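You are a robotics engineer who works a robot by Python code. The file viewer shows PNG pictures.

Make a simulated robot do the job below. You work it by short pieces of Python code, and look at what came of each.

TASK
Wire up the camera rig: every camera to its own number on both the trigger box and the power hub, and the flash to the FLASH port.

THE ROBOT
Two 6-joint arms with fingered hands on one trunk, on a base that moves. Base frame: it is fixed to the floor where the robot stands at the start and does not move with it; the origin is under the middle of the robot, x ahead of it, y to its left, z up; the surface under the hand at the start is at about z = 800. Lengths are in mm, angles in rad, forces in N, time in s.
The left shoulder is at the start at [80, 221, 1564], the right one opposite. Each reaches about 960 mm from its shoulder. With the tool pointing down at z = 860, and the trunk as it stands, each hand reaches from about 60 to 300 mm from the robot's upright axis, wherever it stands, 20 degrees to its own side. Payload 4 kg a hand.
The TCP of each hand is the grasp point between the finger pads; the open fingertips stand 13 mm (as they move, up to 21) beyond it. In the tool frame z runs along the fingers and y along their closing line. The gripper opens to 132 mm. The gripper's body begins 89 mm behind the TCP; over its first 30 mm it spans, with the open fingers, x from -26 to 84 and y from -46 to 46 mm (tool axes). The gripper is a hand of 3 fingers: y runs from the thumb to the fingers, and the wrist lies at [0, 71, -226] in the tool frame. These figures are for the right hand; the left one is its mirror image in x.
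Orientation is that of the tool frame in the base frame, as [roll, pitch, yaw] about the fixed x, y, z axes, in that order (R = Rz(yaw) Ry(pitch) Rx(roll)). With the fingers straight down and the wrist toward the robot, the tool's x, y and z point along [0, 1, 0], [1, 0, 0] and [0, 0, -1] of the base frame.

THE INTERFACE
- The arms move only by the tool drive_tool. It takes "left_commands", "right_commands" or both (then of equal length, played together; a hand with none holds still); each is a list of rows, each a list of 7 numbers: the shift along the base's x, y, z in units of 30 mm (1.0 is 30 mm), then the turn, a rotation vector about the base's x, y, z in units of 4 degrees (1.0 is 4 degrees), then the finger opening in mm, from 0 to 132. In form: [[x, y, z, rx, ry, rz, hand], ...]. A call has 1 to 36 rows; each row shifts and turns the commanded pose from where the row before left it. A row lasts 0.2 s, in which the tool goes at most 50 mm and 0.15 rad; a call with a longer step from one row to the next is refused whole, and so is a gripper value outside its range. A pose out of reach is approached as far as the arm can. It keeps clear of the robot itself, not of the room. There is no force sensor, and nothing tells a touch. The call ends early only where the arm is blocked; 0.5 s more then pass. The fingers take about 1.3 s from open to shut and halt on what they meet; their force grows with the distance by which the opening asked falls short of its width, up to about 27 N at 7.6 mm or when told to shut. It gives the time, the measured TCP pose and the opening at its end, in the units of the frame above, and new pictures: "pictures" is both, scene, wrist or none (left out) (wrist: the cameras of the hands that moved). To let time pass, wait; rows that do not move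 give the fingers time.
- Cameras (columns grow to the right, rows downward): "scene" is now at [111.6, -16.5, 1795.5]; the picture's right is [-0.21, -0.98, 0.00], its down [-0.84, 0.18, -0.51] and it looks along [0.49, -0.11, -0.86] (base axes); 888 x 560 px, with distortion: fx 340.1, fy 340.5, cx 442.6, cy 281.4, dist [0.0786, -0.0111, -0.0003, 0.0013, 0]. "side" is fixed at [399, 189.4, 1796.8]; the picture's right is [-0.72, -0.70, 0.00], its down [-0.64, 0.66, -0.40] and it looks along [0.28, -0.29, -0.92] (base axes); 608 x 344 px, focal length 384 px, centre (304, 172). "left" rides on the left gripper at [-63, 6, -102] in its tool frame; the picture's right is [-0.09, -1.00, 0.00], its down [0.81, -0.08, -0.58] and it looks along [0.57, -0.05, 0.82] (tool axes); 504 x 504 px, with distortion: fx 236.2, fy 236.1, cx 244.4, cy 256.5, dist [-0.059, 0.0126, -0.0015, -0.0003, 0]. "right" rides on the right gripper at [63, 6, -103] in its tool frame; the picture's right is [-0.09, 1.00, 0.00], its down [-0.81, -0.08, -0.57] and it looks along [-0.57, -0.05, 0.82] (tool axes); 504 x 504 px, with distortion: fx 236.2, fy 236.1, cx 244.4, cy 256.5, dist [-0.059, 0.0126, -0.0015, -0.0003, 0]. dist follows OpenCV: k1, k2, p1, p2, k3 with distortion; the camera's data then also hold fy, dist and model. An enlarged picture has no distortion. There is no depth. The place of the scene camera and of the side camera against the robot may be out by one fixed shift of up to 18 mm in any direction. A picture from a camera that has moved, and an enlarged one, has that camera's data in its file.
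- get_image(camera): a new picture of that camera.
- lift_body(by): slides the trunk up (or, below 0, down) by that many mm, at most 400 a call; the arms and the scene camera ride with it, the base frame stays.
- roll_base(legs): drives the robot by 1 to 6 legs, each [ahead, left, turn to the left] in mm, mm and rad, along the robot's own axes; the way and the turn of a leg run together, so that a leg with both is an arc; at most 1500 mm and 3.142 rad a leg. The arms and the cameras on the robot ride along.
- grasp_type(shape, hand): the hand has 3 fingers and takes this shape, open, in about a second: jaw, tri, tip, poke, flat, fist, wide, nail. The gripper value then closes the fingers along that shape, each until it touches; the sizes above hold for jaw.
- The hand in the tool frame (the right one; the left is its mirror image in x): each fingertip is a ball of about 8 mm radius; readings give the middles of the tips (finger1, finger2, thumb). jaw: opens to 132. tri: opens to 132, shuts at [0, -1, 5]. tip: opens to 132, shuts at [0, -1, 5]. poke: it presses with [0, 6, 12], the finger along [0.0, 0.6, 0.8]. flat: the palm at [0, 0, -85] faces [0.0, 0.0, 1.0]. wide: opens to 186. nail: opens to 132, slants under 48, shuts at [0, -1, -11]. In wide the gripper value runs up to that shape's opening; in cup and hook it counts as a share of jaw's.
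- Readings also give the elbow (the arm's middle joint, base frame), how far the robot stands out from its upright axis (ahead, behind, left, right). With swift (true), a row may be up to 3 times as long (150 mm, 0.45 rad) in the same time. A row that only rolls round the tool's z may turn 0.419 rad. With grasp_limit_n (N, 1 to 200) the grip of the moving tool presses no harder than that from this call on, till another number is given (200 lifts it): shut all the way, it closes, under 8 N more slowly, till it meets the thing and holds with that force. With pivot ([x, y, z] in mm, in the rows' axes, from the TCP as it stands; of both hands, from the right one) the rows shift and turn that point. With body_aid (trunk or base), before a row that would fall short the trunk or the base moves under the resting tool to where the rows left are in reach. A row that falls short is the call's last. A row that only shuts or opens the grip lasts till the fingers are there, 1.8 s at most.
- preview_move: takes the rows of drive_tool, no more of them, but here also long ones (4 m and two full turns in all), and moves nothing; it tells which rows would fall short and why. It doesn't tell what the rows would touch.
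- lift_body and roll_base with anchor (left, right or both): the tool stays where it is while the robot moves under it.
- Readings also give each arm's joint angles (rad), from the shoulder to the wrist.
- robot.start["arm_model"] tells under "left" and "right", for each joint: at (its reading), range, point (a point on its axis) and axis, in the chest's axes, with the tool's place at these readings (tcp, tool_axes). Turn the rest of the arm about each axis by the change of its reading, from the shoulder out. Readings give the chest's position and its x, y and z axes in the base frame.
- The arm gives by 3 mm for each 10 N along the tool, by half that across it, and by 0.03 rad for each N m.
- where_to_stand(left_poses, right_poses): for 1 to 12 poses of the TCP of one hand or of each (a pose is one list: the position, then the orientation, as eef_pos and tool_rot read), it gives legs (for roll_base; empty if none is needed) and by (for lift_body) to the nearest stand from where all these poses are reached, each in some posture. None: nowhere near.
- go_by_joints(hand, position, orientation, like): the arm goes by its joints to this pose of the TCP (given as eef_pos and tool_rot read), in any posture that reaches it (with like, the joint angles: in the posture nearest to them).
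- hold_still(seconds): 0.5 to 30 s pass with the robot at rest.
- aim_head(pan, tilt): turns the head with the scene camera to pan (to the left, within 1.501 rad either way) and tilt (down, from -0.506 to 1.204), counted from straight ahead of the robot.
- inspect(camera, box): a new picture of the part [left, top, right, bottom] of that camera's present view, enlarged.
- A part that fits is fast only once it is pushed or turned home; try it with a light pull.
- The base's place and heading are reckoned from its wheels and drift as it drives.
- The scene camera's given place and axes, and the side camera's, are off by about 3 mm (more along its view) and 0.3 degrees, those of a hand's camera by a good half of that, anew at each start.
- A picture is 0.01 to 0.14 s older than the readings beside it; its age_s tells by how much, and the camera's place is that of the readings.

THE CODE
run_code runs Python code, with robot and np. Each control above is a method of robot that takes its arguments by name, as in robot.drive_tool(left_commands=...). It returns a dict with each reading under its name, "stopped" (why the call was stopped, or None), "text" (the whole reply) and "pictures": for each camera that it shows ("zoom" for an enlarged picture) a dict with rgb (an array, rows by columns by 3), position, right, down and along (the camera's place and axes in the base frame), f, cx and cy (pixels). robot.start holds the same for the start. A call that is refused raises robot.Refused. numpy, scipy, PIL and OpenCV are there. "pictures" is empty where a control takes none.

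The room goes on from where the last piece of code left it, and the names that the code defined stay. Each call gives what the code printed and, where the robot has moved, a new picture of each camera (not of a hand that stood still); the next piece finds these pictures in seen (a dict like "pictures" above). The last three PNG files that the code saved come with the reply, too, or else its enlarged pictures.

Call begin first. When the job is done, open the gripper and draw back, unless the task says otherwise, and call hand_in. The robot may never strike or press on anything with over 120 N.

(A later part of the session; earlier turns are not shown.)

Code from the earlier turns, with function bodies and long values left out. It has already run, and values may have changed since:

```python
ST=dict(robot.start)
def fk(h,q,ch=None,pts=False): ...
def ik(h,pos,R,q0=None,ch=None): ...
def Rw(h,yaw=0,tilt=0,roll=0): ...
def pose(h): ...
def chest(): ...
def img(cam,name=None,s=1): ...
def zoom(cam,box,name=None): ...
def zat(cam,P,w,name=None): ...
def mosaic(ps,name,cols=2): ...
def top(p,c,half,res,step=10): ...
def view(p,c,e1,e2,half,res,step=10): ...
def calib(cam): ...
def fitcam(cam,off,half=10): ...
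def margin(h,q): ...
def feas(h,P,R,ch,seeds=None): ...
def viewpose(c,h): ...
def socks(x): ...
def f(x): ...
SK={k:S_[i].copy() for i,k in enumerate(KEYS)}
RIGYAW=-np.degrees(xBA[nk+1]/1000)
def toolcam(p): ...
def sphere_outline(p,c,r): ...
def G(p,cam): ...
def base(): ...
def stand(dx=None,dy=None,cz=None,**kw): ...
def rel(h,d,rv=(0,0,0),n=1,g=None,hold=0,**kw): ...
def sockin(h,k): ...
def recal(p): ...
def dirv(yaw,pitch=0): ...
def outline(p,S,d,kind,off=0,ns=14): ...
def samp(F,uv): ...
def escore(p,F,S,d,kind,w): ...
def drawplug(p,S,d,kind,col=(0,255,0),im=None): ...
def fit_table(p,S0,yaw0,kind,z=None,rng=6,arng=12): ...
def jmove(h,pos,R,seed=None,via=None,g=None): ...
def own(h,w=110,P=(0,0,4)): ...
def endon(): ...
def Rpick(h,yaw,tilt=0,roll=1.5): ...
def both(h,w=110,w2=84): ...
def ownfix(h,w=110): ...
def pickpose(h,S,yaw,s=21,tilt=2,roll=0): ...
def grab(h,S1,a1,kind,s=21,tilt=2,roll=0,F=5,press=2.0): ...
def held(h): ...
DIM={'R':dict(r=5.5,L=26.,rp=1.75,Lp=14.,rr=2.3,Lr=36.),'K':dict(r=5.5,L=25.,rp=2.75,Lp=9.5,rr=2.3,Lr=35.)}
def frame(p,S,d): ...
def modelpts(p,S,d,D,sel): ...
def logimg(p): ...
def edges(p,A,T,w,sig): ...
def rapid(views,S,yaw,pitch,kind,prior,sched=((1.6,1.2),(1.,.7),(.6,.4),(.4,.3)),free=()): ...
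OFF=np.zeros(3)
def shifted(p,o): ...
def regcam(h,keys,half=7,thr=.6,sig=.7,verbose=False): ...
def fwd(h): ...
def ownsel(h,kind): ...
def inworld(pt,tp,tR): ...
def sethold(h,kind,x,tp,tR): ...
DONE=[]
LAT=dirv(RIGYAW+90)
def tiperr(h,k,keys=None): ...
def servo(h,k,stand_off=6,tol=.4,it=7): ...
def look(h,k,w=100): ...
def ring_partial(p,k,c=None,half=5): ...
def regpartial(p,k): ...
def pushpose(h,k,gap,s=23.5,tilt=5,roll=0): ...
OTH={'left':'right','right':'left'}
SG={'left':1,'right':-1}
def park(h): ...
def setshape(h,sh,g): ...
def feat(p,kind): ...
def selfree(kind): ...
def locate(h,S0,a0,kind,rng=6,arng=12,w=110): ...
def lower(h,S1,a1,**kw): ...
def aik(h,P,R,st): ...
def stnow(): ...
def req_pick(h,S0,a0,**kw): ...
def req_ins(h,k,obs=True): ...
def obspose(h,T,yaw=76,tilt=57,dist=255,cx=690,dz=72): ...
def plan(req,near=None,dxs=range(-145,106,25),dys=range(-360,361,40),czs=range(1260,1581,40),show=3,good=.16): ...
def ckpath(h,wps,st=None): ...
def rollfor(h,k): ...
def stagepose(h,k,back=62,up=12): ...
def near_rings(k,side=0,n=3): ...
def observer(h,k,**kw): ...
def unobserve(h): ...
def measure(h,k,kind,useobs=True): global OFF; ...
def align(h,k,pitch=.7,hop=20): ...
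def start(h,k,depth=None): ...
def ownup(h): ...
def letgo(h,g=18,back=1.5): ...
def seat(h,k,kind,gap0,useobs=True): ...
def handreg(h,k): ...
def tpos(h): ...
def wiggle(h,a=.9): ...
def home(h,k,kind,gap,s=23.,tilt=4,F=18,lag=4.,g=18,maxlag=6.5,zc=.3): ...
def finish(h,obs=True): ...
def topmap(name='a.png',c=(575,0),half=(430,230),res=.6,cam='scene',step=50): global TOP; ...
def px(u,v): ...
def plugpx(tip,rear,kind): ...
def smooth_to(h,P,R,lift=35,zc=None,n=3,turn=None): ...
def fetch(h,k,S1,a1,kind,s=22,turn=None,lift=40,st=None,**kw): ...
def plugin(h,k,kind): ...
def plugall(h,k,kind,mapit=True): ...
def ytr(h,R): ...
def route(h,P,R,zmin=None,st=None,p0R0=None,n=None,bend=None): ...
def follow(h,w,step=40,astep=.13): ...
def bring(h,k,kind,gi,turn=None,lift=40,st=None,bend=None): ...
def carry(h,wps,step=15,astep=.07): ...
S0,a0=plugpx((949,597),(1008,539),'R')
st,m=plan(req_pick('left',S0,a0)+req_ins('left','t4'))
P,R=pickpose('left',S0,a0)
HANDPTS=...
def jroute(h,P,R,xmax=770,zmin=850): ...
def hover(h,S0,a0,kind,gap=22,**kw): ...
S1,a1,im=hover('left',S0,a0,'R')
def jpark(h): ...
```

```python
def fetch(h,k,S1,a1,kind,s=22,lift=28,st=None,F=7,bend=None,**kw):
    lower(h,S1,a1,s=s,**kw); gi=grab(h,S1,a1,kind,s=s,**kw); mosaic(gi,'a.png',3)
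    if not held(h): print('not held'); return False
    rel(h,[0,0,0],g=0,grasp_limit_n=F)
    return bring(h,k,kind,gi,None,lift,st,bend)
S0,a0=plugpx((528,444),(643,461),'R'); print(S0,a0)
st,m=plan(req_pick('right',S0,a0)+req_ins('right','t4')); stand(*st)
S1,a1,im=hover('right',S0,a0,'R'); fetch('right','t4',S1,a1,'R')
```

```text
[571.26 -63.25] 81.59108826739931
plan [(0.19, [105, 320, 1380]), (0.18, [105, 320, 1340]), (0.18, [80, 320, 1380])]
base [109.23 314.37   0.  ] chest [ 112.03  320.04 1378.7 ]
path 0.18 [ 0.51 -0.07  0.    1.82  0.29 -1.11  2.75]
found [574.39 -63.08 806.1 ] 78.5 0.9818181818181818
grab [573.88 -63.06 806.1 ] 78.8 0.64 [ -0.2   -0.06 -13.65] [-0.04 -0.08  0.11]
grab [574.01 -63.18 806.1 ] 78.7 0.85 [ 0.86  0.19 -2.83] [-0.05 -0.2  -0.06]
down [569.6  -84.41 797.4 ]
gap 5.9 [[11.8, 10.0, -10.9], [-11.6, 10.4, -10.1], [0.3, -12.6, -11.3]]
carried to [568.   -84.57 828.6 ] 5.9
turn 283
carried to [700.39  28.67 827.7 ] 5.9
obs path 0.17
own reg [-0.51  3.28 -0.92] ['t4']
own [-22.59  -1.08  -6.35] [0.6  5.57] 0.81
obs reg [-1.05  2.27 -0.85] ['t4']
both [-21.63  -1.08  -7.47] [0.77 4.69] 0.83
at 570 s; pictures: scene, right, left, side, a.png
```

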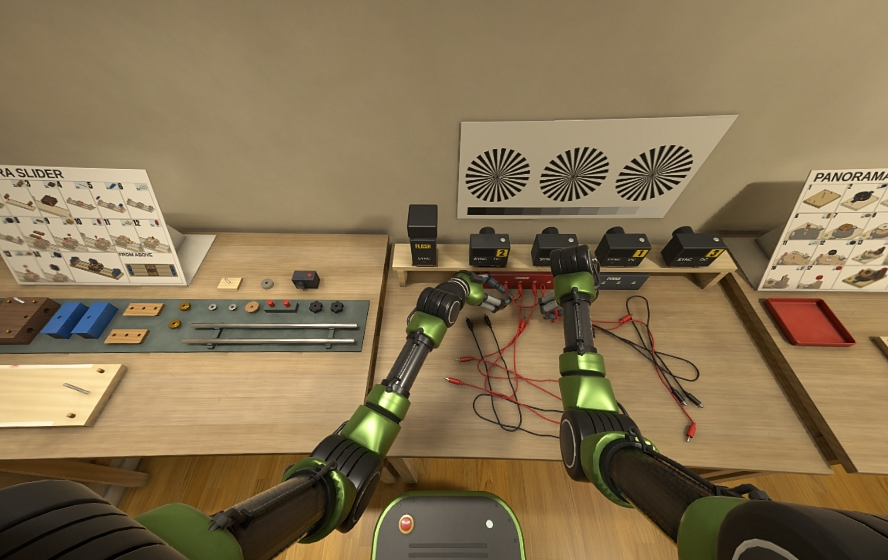

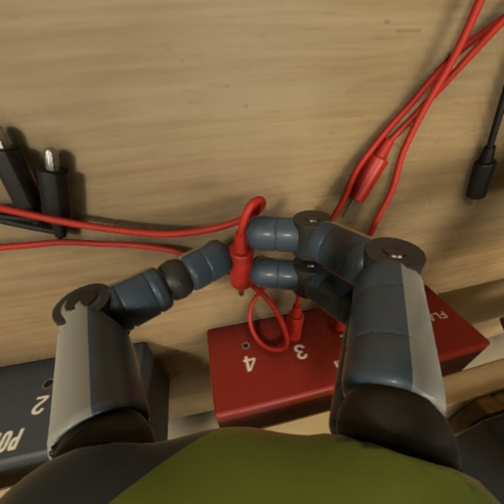

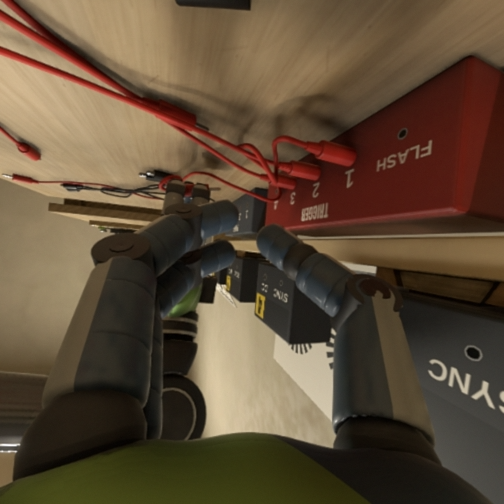

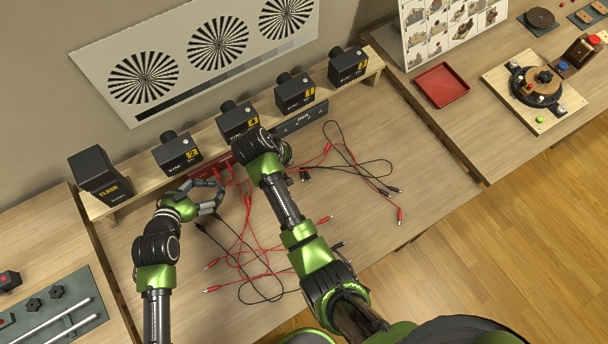

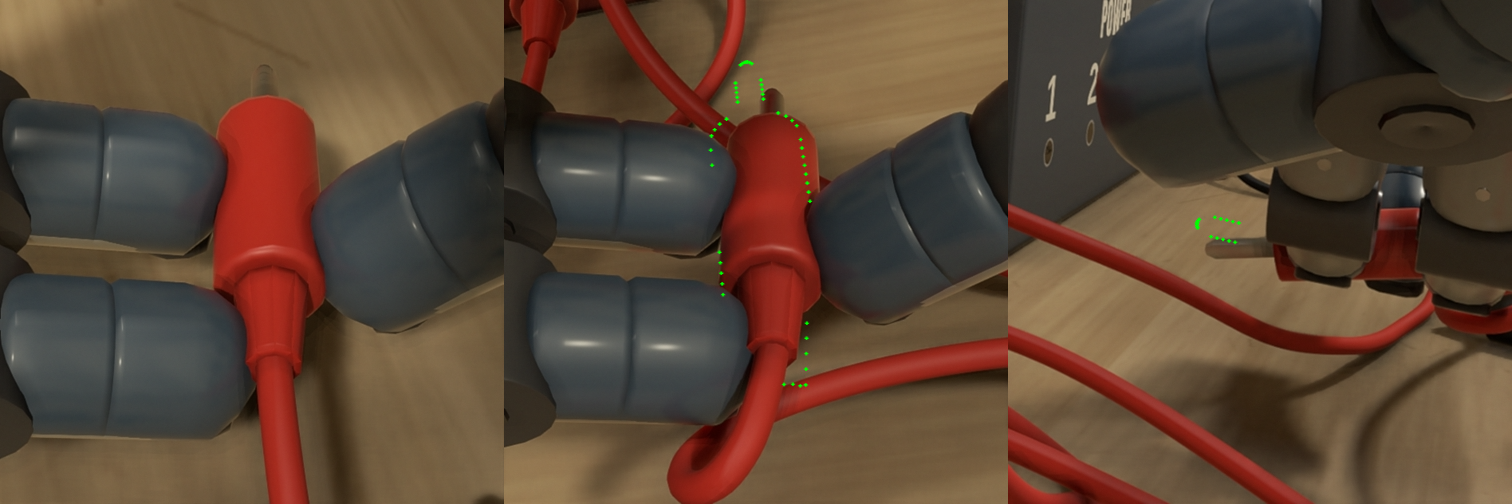

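```python
def fitscore(V,x,kind):
    sc=[]
    for p,sel in V:
        A,T,W=modelpts(p,x[:3],dirv(x[3],x[4]),DIM[kind],sel); s=edges(p,A,T,.15,1)[3]; sc.append(np.sum(W*np.minimum(s,.8))/W.sum()/.8)
    return np.array(sc)
def measure(h,k,kind,useobs=True,wide=False):
    global OFF
    o=OTH[h]; o1,k1=regcam(h,near_rings(k),half=11,sig=3); print('own reg',o1,k1)
    if k1: OFF=np.array([o1[0],o1[1],0.])*.8+OFF*.2
    o1,k1=regcam(h,near_rings(k))
    pt=ownfix(h,120); p=zoom(h,[200,200,300,300]); tp,tR=p['tp']+o1,p['tR']; V=[(inworld(pt,tp,tR),ownsel(h,kind))]; Lp=DIM[kind]['Lp']
    if useobs:
        o2,k2=regcam(o,near_rings(k,SG[o]),thr=.5); print('obs reg',o2,k2)
        V.append((shifted(zat(o,tp+tR@(fwd(h)*24+[0,0,-6])-OFF,84),o2),[('tip',),('pin',Lp-7.5,Lp-3)]))
    res=[]
    for dy,dp,dx in [(0,0,0)]+[(a,b,c) for a in(-4,0,4) for b in(-9,-4.5,0,4) for c in(-1.5,1.5)]:
        d0=tR@(fwd(h)+[0,-.035,0]); y0,p0=np.degrees([np.arctan2(d0[1],d0[0]),np.arcsin(d0[2])]); d1=dirv(y0+dy,p0+dp)
        S0=tp+tR@(fwd(h)*(10+dx)+[0,-.3,-6.6])+12.3*d1
        x,q,ims=rapid(V,S0,y0+dy,p0+dp,kind,[2.5,2,2 if useobs else .4,4,4],sched=((2.,1.5),(1.,.7),(.5,.35))); sc=fitscore(V,x,kind); res.append((sc.sum()+q,q,sc,x,ims))
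        if not wide and q>.92 and sc.min()>.55: break
    _,q,sc,x,ims=max(res,key=lambda r:r[0]); print('in hand',tR.T@(x[:3]-tp),x[3:],'q %.2f'%q,sc,len(res))
    sethold(h,kind,x,tp,tR); return ims
ims=measure('right','t4','R'); mosaic(ims+[zat('right',SK['t4']+[-40,20,0],260)],'a.png',3)
```

```text
own reg [-0.83  3.28 -0.71] ['t4']
obs reg [-1.37  2.99 -0.66] ['t4']
code46:10: RuntimeWarning: invalid value encountered in arccos
  r=r0+(r1-r0)*t; ph=np.arccos(r/L); nn=np.cos(ph)*e1+sg*np.sin(ph)*e2
in hand [-20.4   -3.24  -6.39] [ -2.25 -10.92] q 0.85 [0.86 1.  ] 25
at 570 s; pictures: a.png
```

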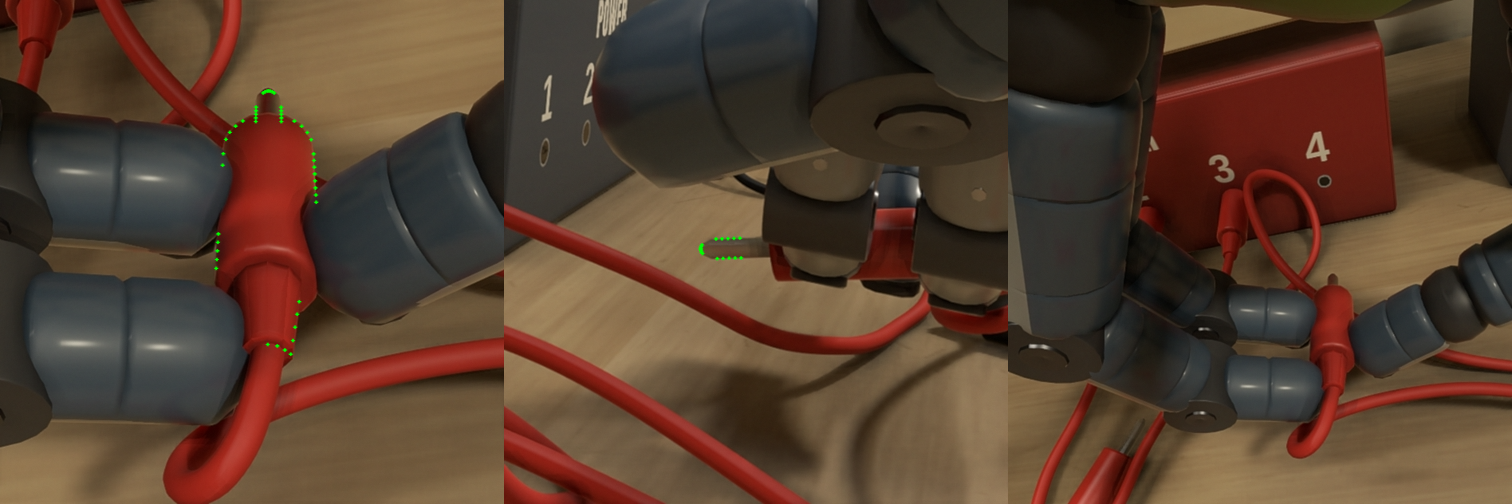

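```python
ref=ownfix('right',120)
ok=align('right','t4'); print(ok,ST['right_finger_gap']); mosaic([ref,ownfix('right',120)]+look('right','t4',130),'a.png',2)
```

```text
align [-66.38  -1.16   7.18] [ -2.25 -10.92] [  0.   -11.62   1.44]
servo [-9.71  1.36  0.16] [-0.7   0.73] ['t4']
servo [-6.76 -0.31  0.11] [-0.66  0.7 ] ['t4']
True 5.9
at 576 s; pictures: scene, right, side, a.png
```

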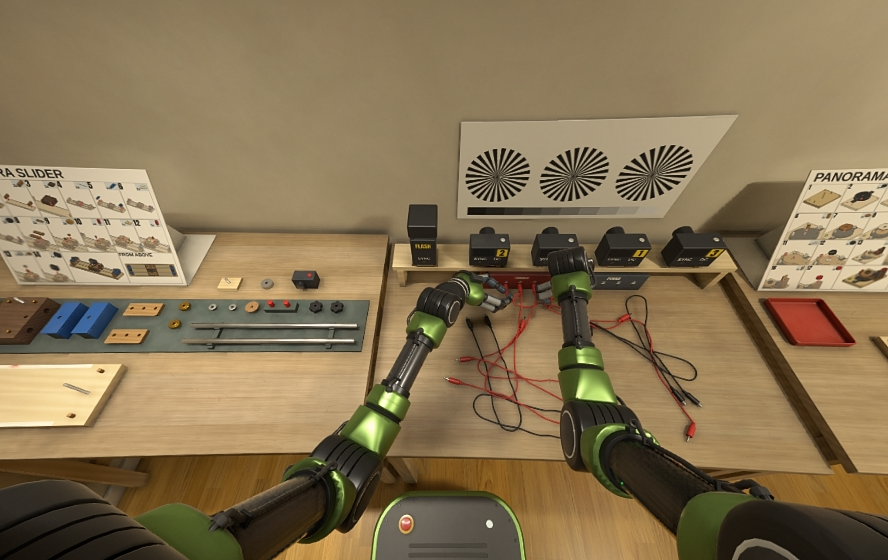

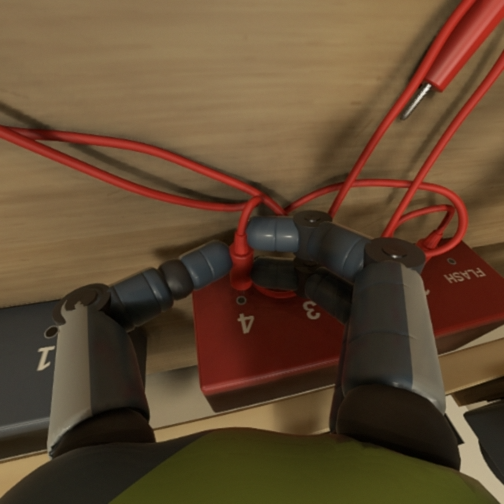

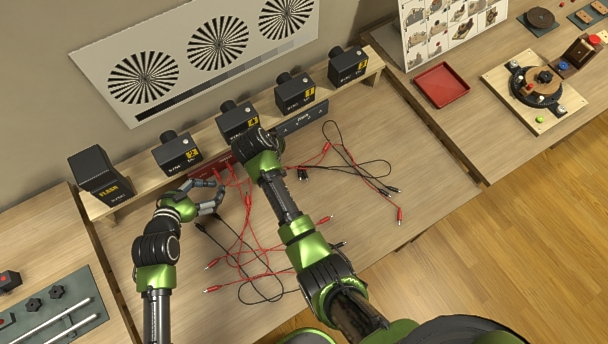

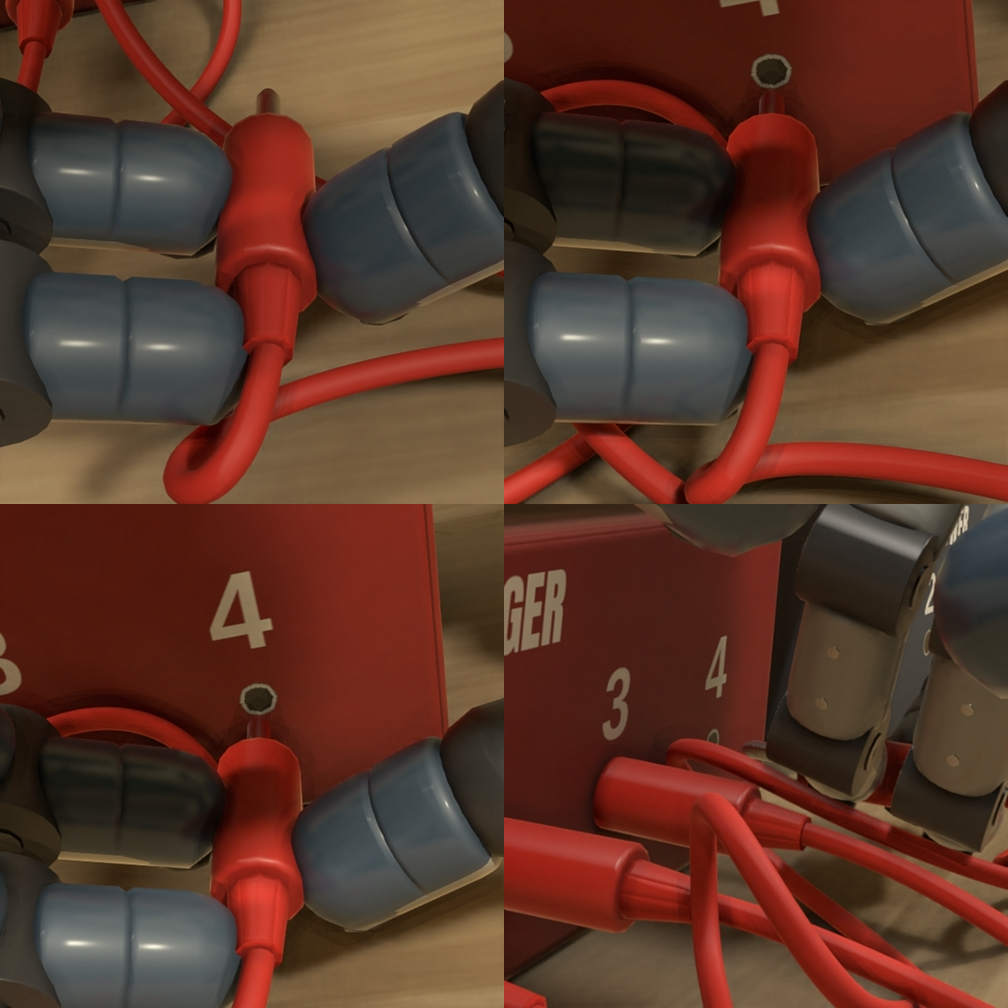

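```python
def plug2(h,k,kind):
    ims=start(h,k); letgo(h); g0=DIM[kind]['Lp']-(7.2 if kind=='R' else 6.2); gap,xs,im2=seat(h,k,kind,g0); mosaic(ims+im2,'a.png',3)
    e=xs[:3]-SK[k]
    if not(0<gap<DIM[kind]['Lp']-3 and abs(e[2])<1.6 and abs(e@LAT)<1.6 and abs(xs[4])<7): print('doubtful start'); return False
    im3=home(h,k,kind,gap); gap,xs,im4=seat(h,k,kind,0); mosaic([ims[2],im2[-1],im3[1]]+im4,'b.png',3)
    import os; os.remove('a.png')
    if gap<.7: DONE.append(k); return True
    return False
def plugin(h,k,kind):
    if not align(h,k): mosaic(look(h,k),'a.png'); print('not aligned'); return False
    return plug2(h,k,kind)
print(plug2('right','t4','R'))
```

```text
nominal depth 8.272243667577454 gap 5.3
seat t4 gap 6.1 lat 0.6 z 1.0 angles [ 0.16 -0.3 ] q 0.93 [] []
regrip error [-0.27 -0.44 -0.09] [-0.34 -1.01 -0.35]
push 6.0:[2.6, -1.0, 0.2] 9.2:[5.7, -1.1, -0.8] 10.9:[7.0, -1.2, 0.0] 11.9:[7.2, -1.3, -0.2] gap was 6.1 4.9
seat t4 gap 0.1 lat 0.7 z 0.3 angles [-0.94  0.01] q 0.94 [] []
True
at 617 s; pictures: scene, right, side, b.png
```

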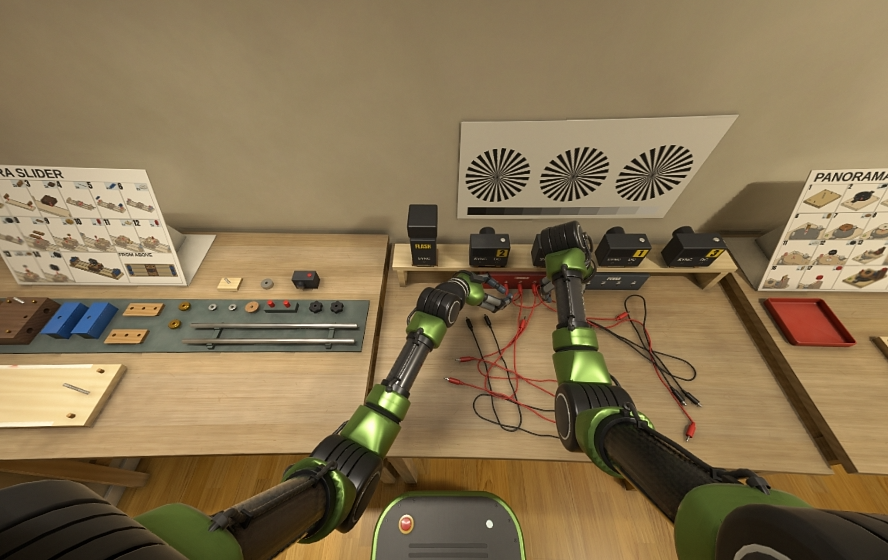

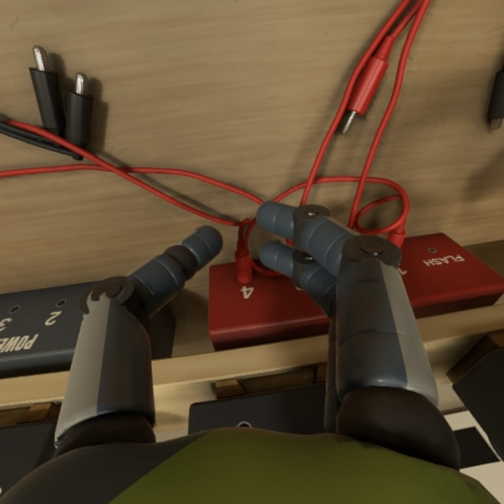

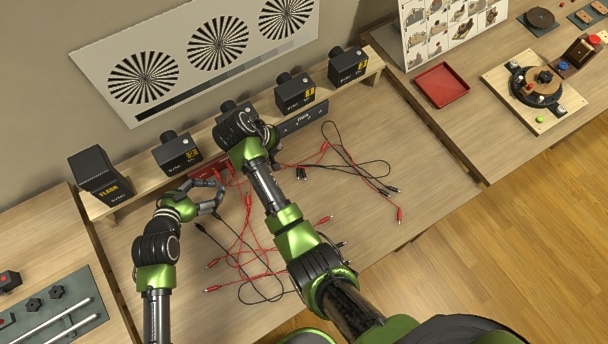

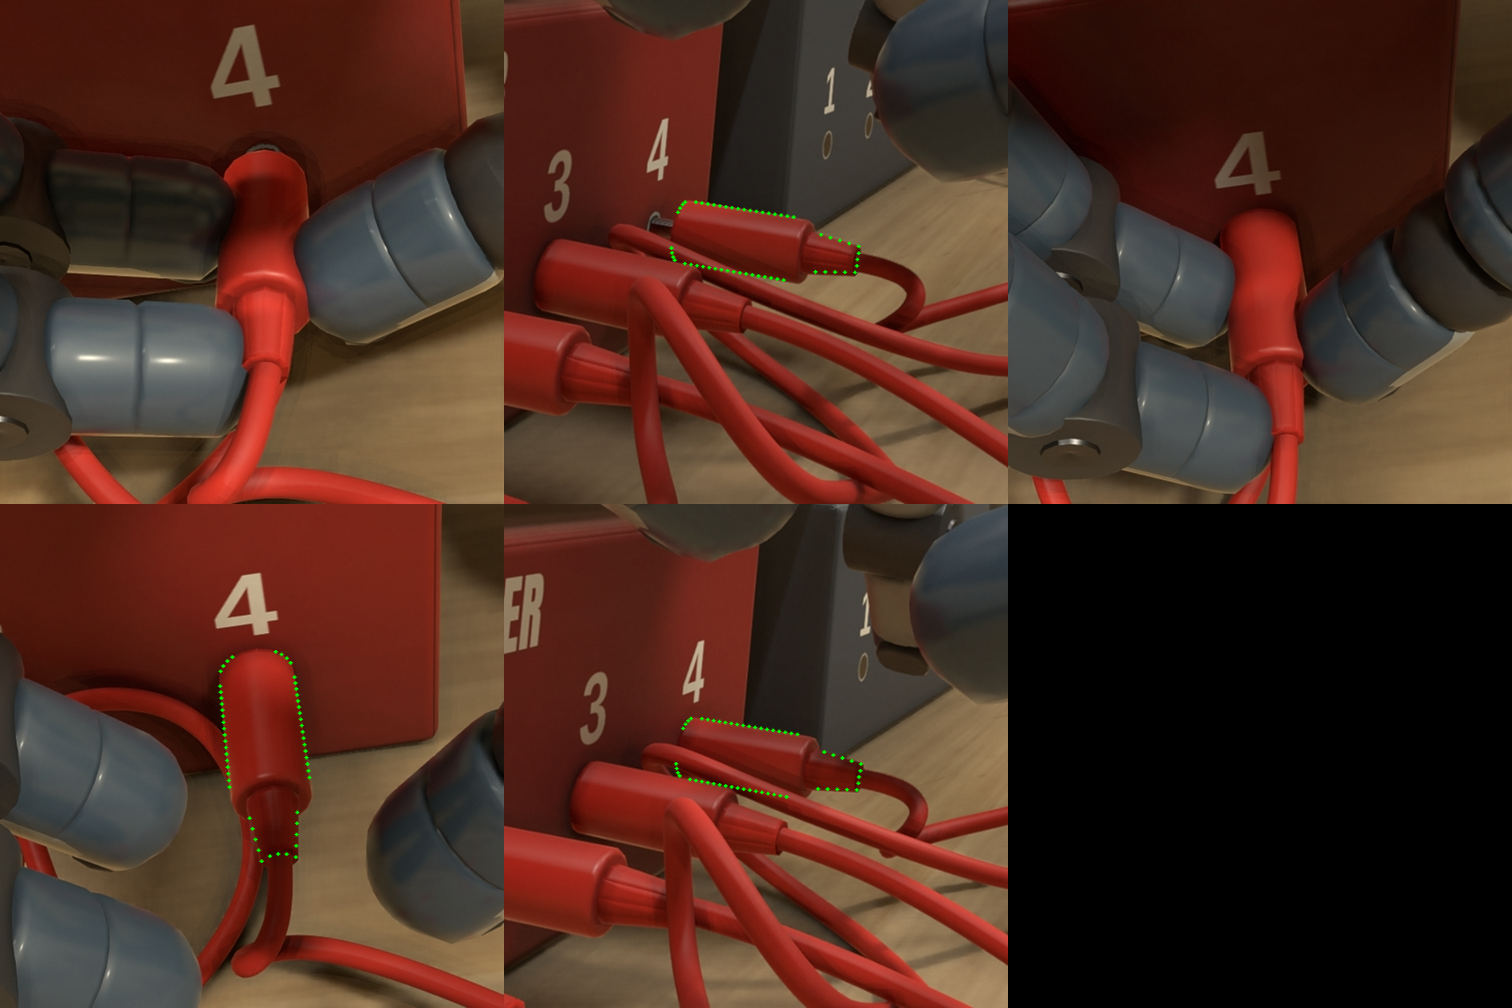

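```python
def turn_of(h,P0,R0,P1,R1,st):
    q0=aik(h,P0,R0,st)[1]; q1=aik(h,P1,R1,st)[1]
    if q0 is None or q1 is None: return None
    da=ytr(h,R1)[0]-ytr(h,R0)[0]; est=SG[h]*np.degrees(q1[6]-q0[6]+q1[0]-q0[0]); return da+360*round((est-da)/360)
def plan(req,near=None,dxs=range(-145,106,25),dys=range(-400,441,40),czs=range(1260,1581,40),show=3,good=.16,cond=None):
    near=stnow() if near is None else np.array(near,float); res=[]
    for st in [tuple(near)]+[(a,b,c) for a in dxs for b in dys for c in czs]:
        m=9
        for h,P,R in req:
            m=min(m,aik(h,P,R,st)[0])
            if m<-.15: break
        if m>-.15 and cond and not cond(st): m=-1
        res.append((min(m,good)-np.linalg.norm((np.array(st)-near)*[1,1,.5])/5000,m,st))
    res.sort(key=lambda r:-r[0]); print('plan',[(float(round(m,2)),np.round(st).tolist()) for _,m,st in res[:show]]); return res[0][2],res[0][1]
def planjob(h,S0,a0,k,turn=None,**kw):
    rp=req_pick(h,S0,a0); ri=req_ins(h,k); turn=(RIGYAW-a0+180)%360-180 if turn is None else turn
    def cond(st):
        t=turn_of(h,*rp[0][1:],*ri[0][1:],st); return t is not None and abs(t-turn)<30
    return plan(rp+ri,cond=cond,**kw)
finish('right'); topmap()
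```

```text
at 625 s; pictures: scene, right, left, side, a.png
```

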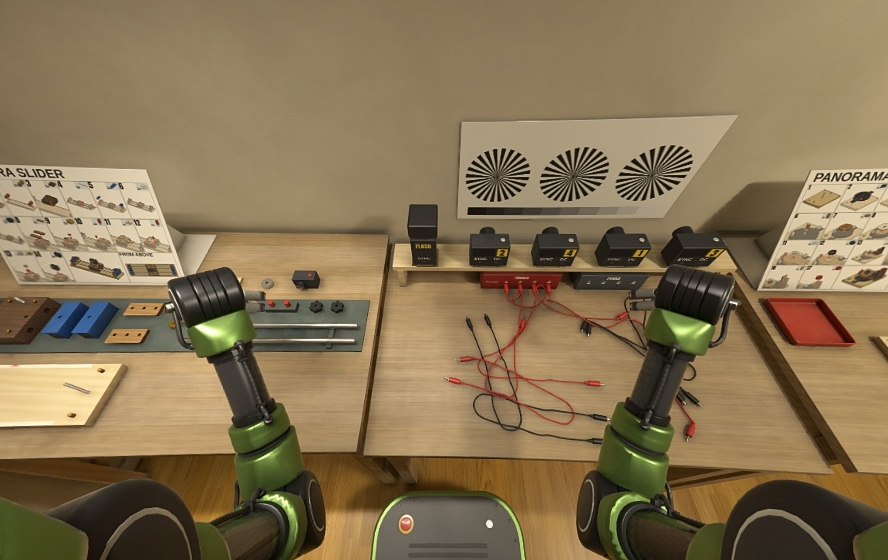

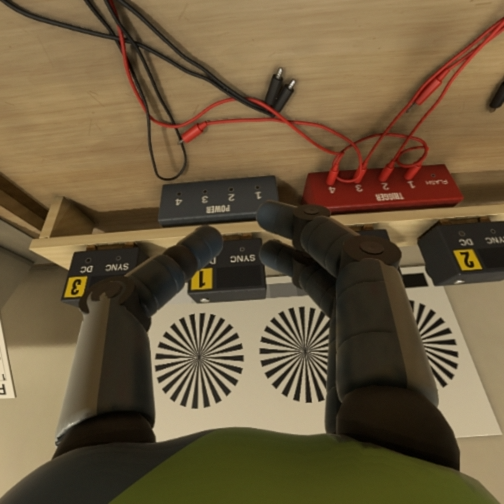

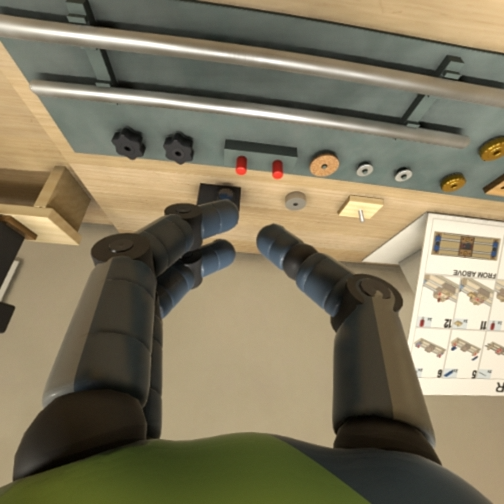

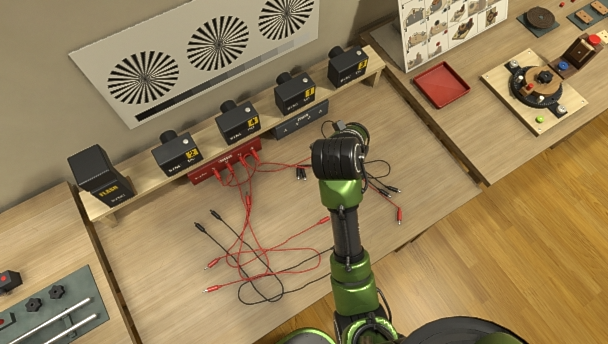

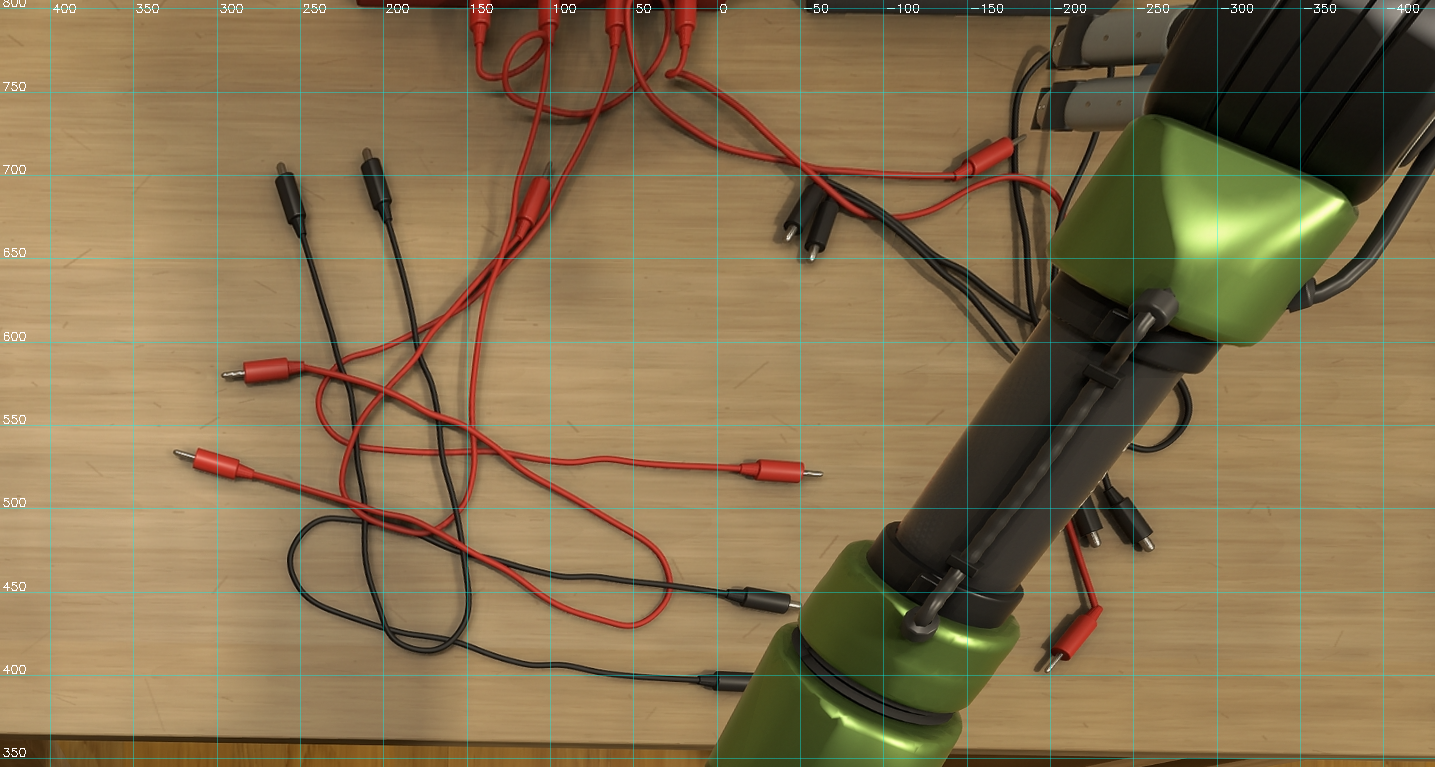

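```python
S0,a0=plugpx((366,149),(388,223),'K'); print(S0,a0)
for h in('left','right'): st,m=planjob(h,S0,a0,'p2')
stand(*st); topmap(c=(590,-150),half=(260,215),res=.42)
```

```text
[706.64 204.43] 16.557071375636646
plan [(0.17, [105, -240, 1380]), (0.2, [105, -280, 1380]), (0.16, [80, -280, 1340])]
plan [(0.16, [105, 320, 1340]), (0.18, [80, 320, 1340]), (0.19, [105, 360, 1340])]
base [107.52 316.03  -0.  ] chest [ 111.79  313.52 1340.5 ]
at 626 s; pictures: scene, right, left, side, a.png
```

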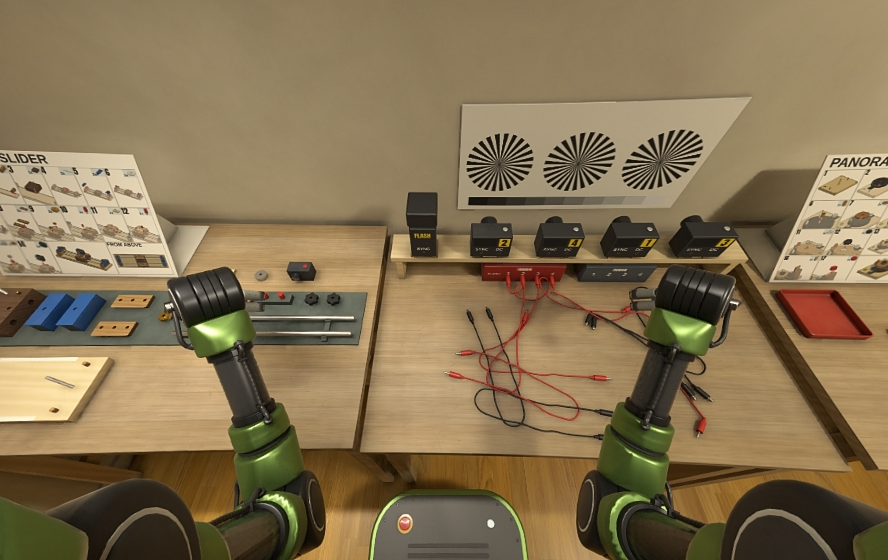

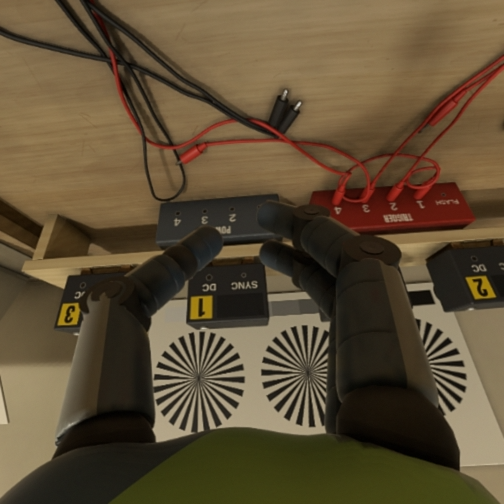

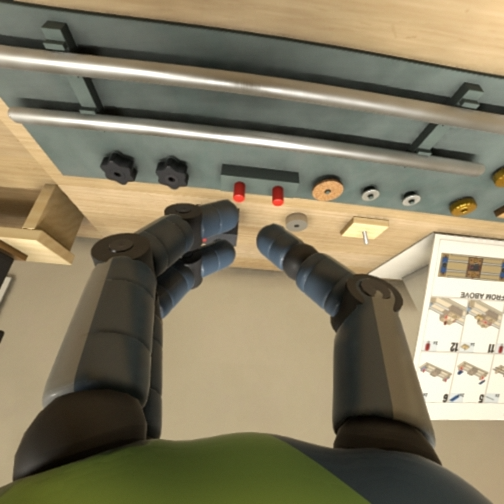

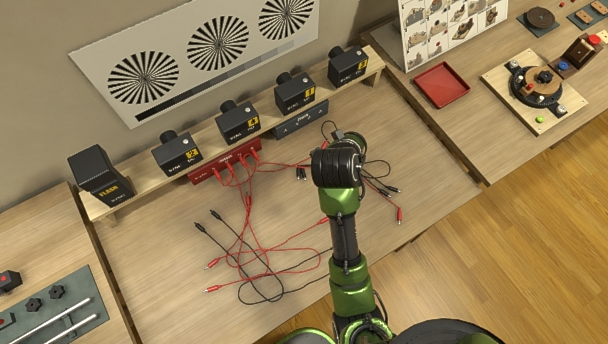

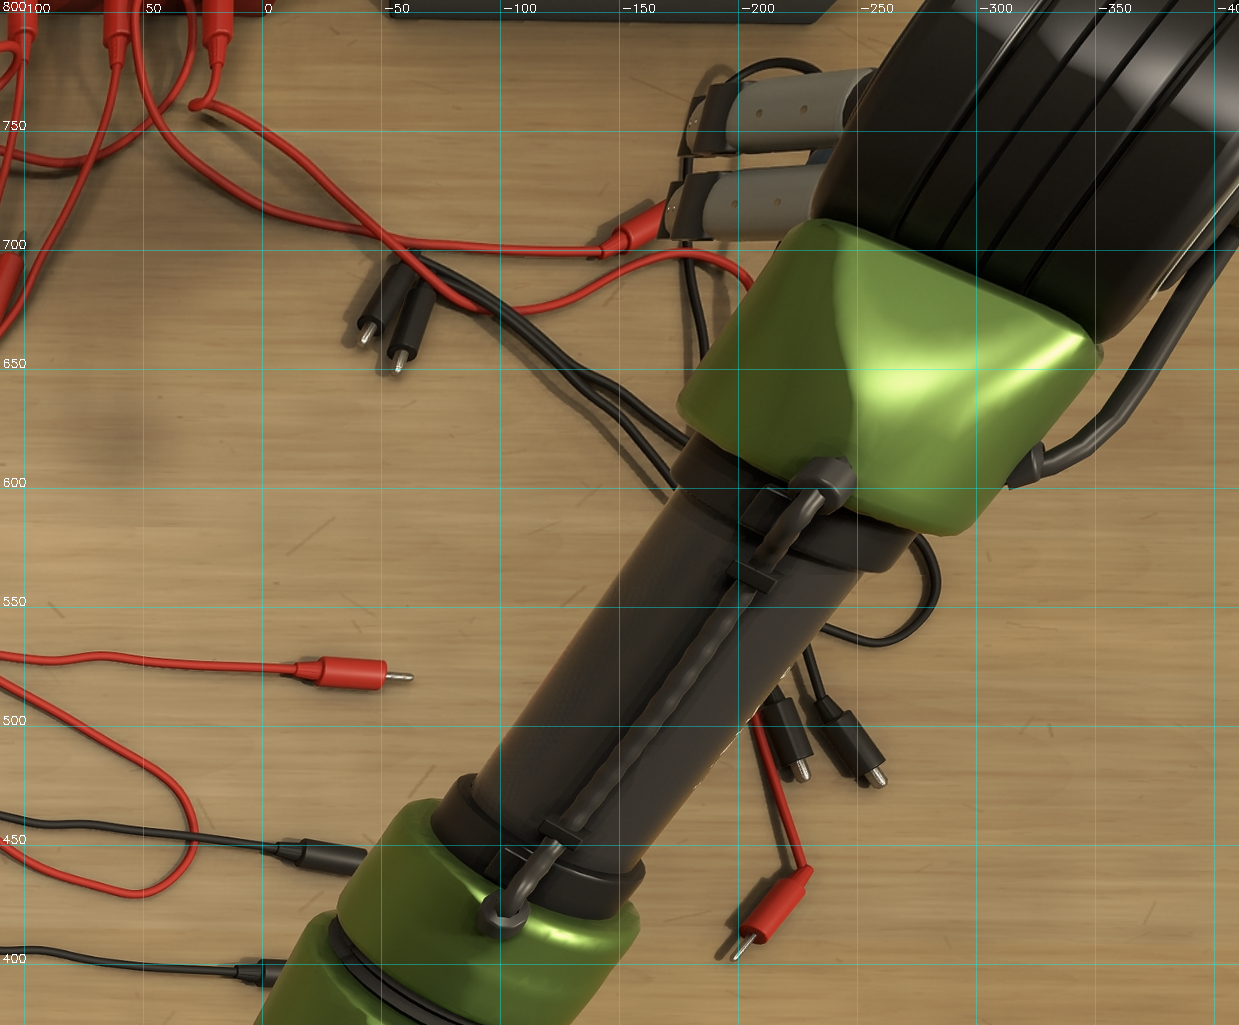

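```python
S1,a1,im=hover('right',S0,a0,'K',gap=20); mosaic([im],'a.png',1)
```

```text
path 0.16 [-0.34  0.33  0.    1.43 -0.71 -1.73 -1.63]
found [706.43 206.21 806.1 ] 17.2 0.9454545454545454
at 633 s; pictures: scene, right, side, a.png
```

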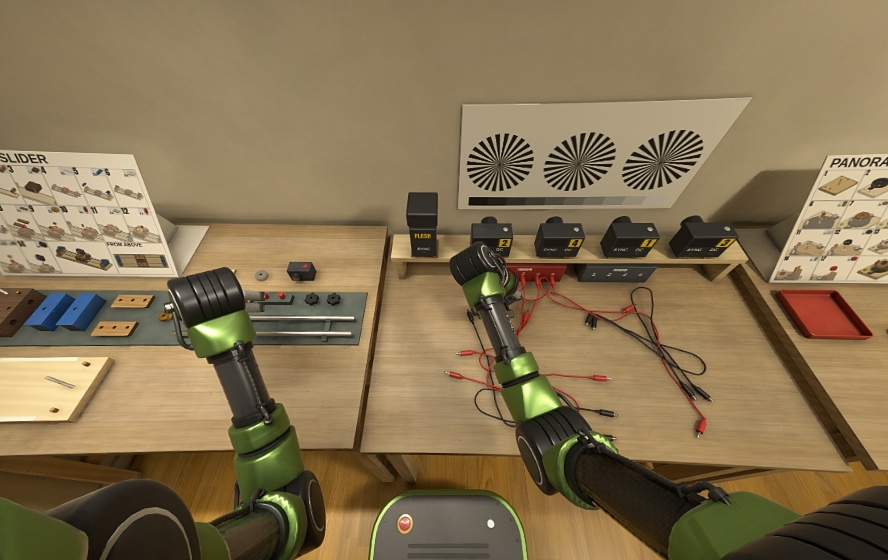

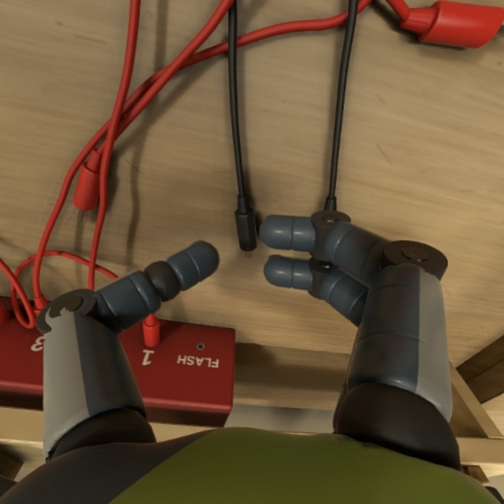

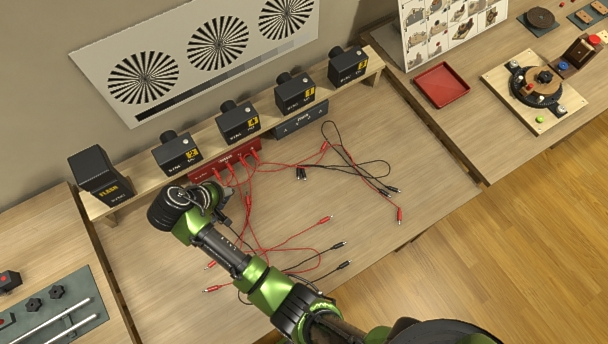

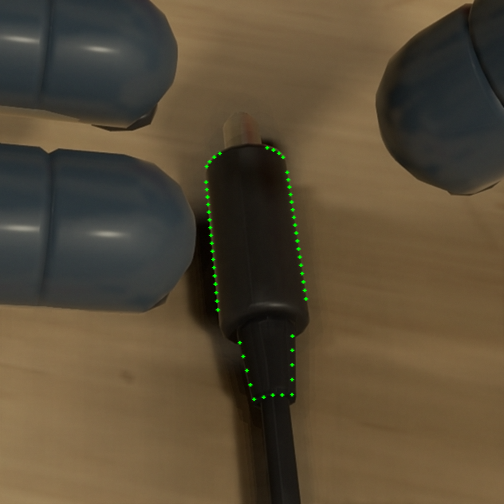

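```python
fetch('right','p2',S1,a1,'K',s=21,lift=32,bend=[-25,0,0])
```

```text
grab [706.4  206.22 806.1 ] 17.0 0.95 [ -0.35  -0.05 -13.73] [ 0.29  0.13 -0.38]
grab [706.97 206.01 806.1 ] 17.1 0.98 [ 0.09  0.42 -3.71] [-0.21  0.06 -0.29]
down [686.27 198.53 799.3 ]
gap 6.2 [[11.9, 8.9, -11.7], [-12.9, 11.0, -10.3], [0.0, -11.9, -13.1]]
carried to [687.71 200.3  832.1 ] 5.6
turn -16
carried to [ 700.79 -126.17  826.9 ] 5.6
obs path 0.18
own reg [-1.74  2.4   0.05] ['p2', 'p1', 'p3']
obs reg [-1.29  2.41  0.96] ['p2', 'p1', 'p3']
in hand [-20.24  -3.43  -6.88] [-4.28  3.89] q 0.92 [0.9  0.94] 6
at 655 s; pictures: scene, right, left, side, a.png
```

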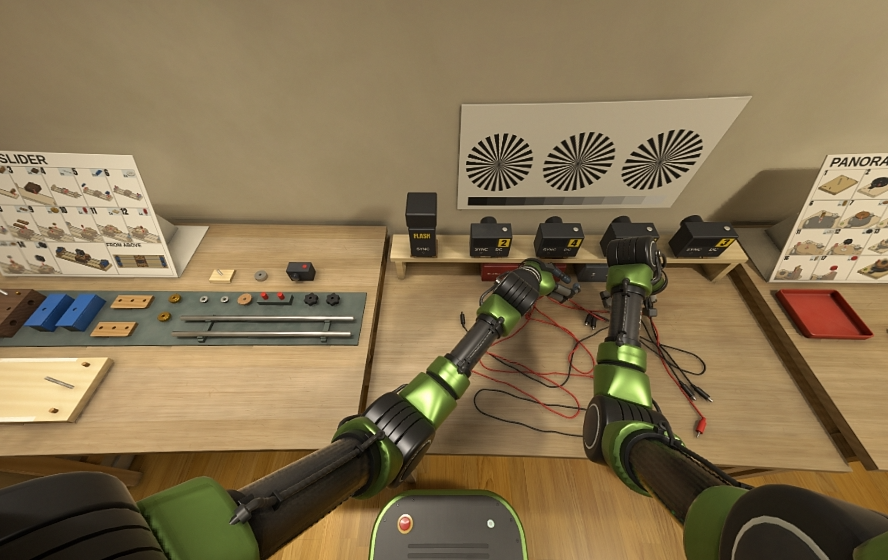

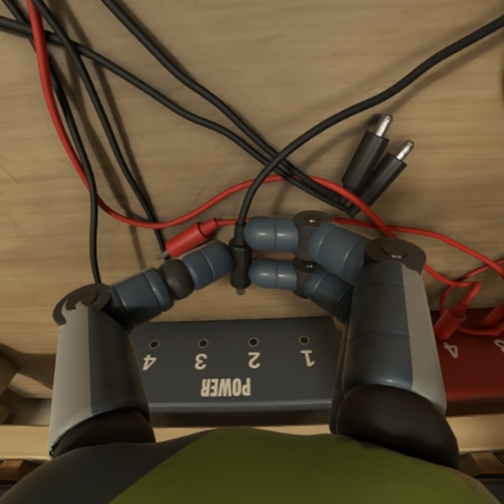

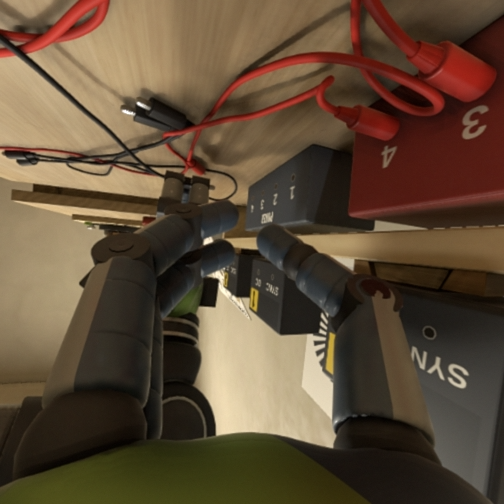

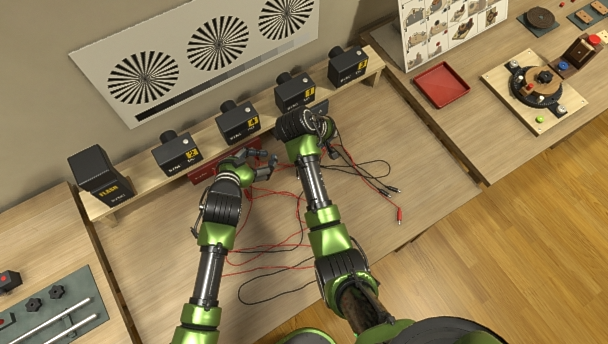

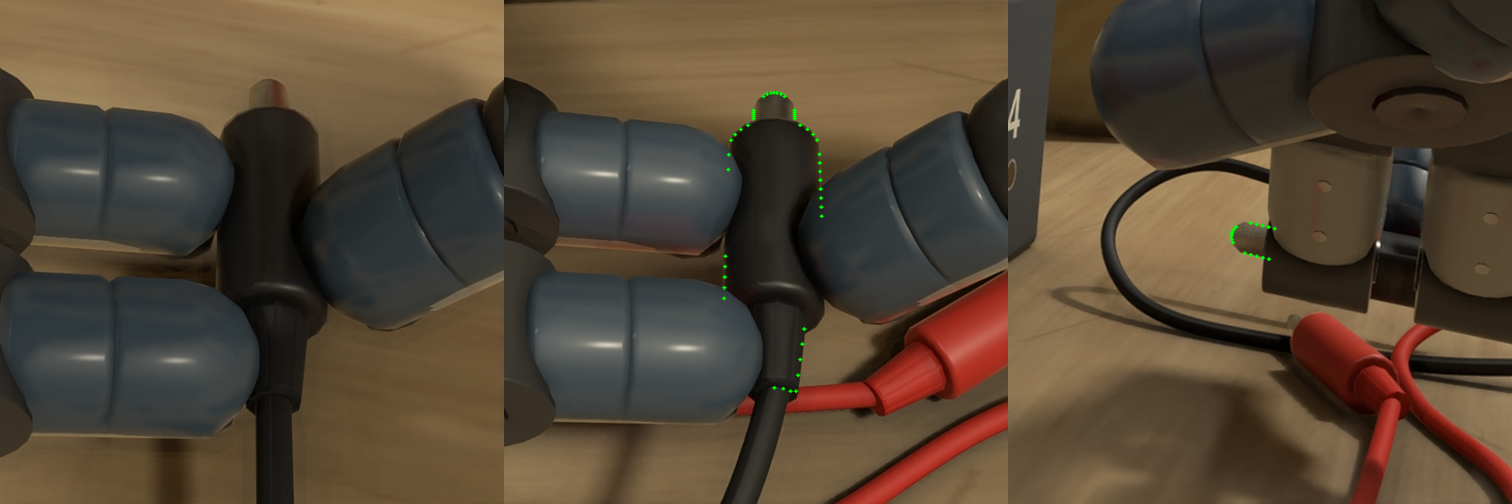

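```python
ok=align('right','p2')
if ok:
    ims=start('right','p2'); letgo('right'); gap,xs,im2=seat('right','p2','K',3.3); mosaic(ims+im2,'a.png',3)
```

```text
align [-68.48  -5.66  11.44] [-4.28  3.89] [0.   3.19 3.48]
servo [-8.92  2.43  0.86] [-0.72  0.46] ['p2', 'p1']
servo [-6.08  0.58  0.57] [-0.75  0.52] ['p2', 'p1']
servo [-6.08 -0.36 -0.6 ] [-0.71  0.55] ['p2', 'p1']
servo [-5.51 -0.22 -0.45] [-0.73  0.54] ['p2']
servo [-5.9  -0.1   0.65] [-0.7   0.49] ['p2']
servo [-5.91 -0.1   0.64] [-0.7   0.49] ['p2']
servo [-5.85  0.02  0.23] [-0.7   0.49] ['p2']
nominal depth 4.525628819765156 gap 3.3
seat p2 gap 6.3 lat -0.3 z -1.1 angles [1.01 6.75] q 0.90 ['p1', 'p3'] ['p1', 'p3']
at 675 s; pictures: scene, right, side, a.png
```

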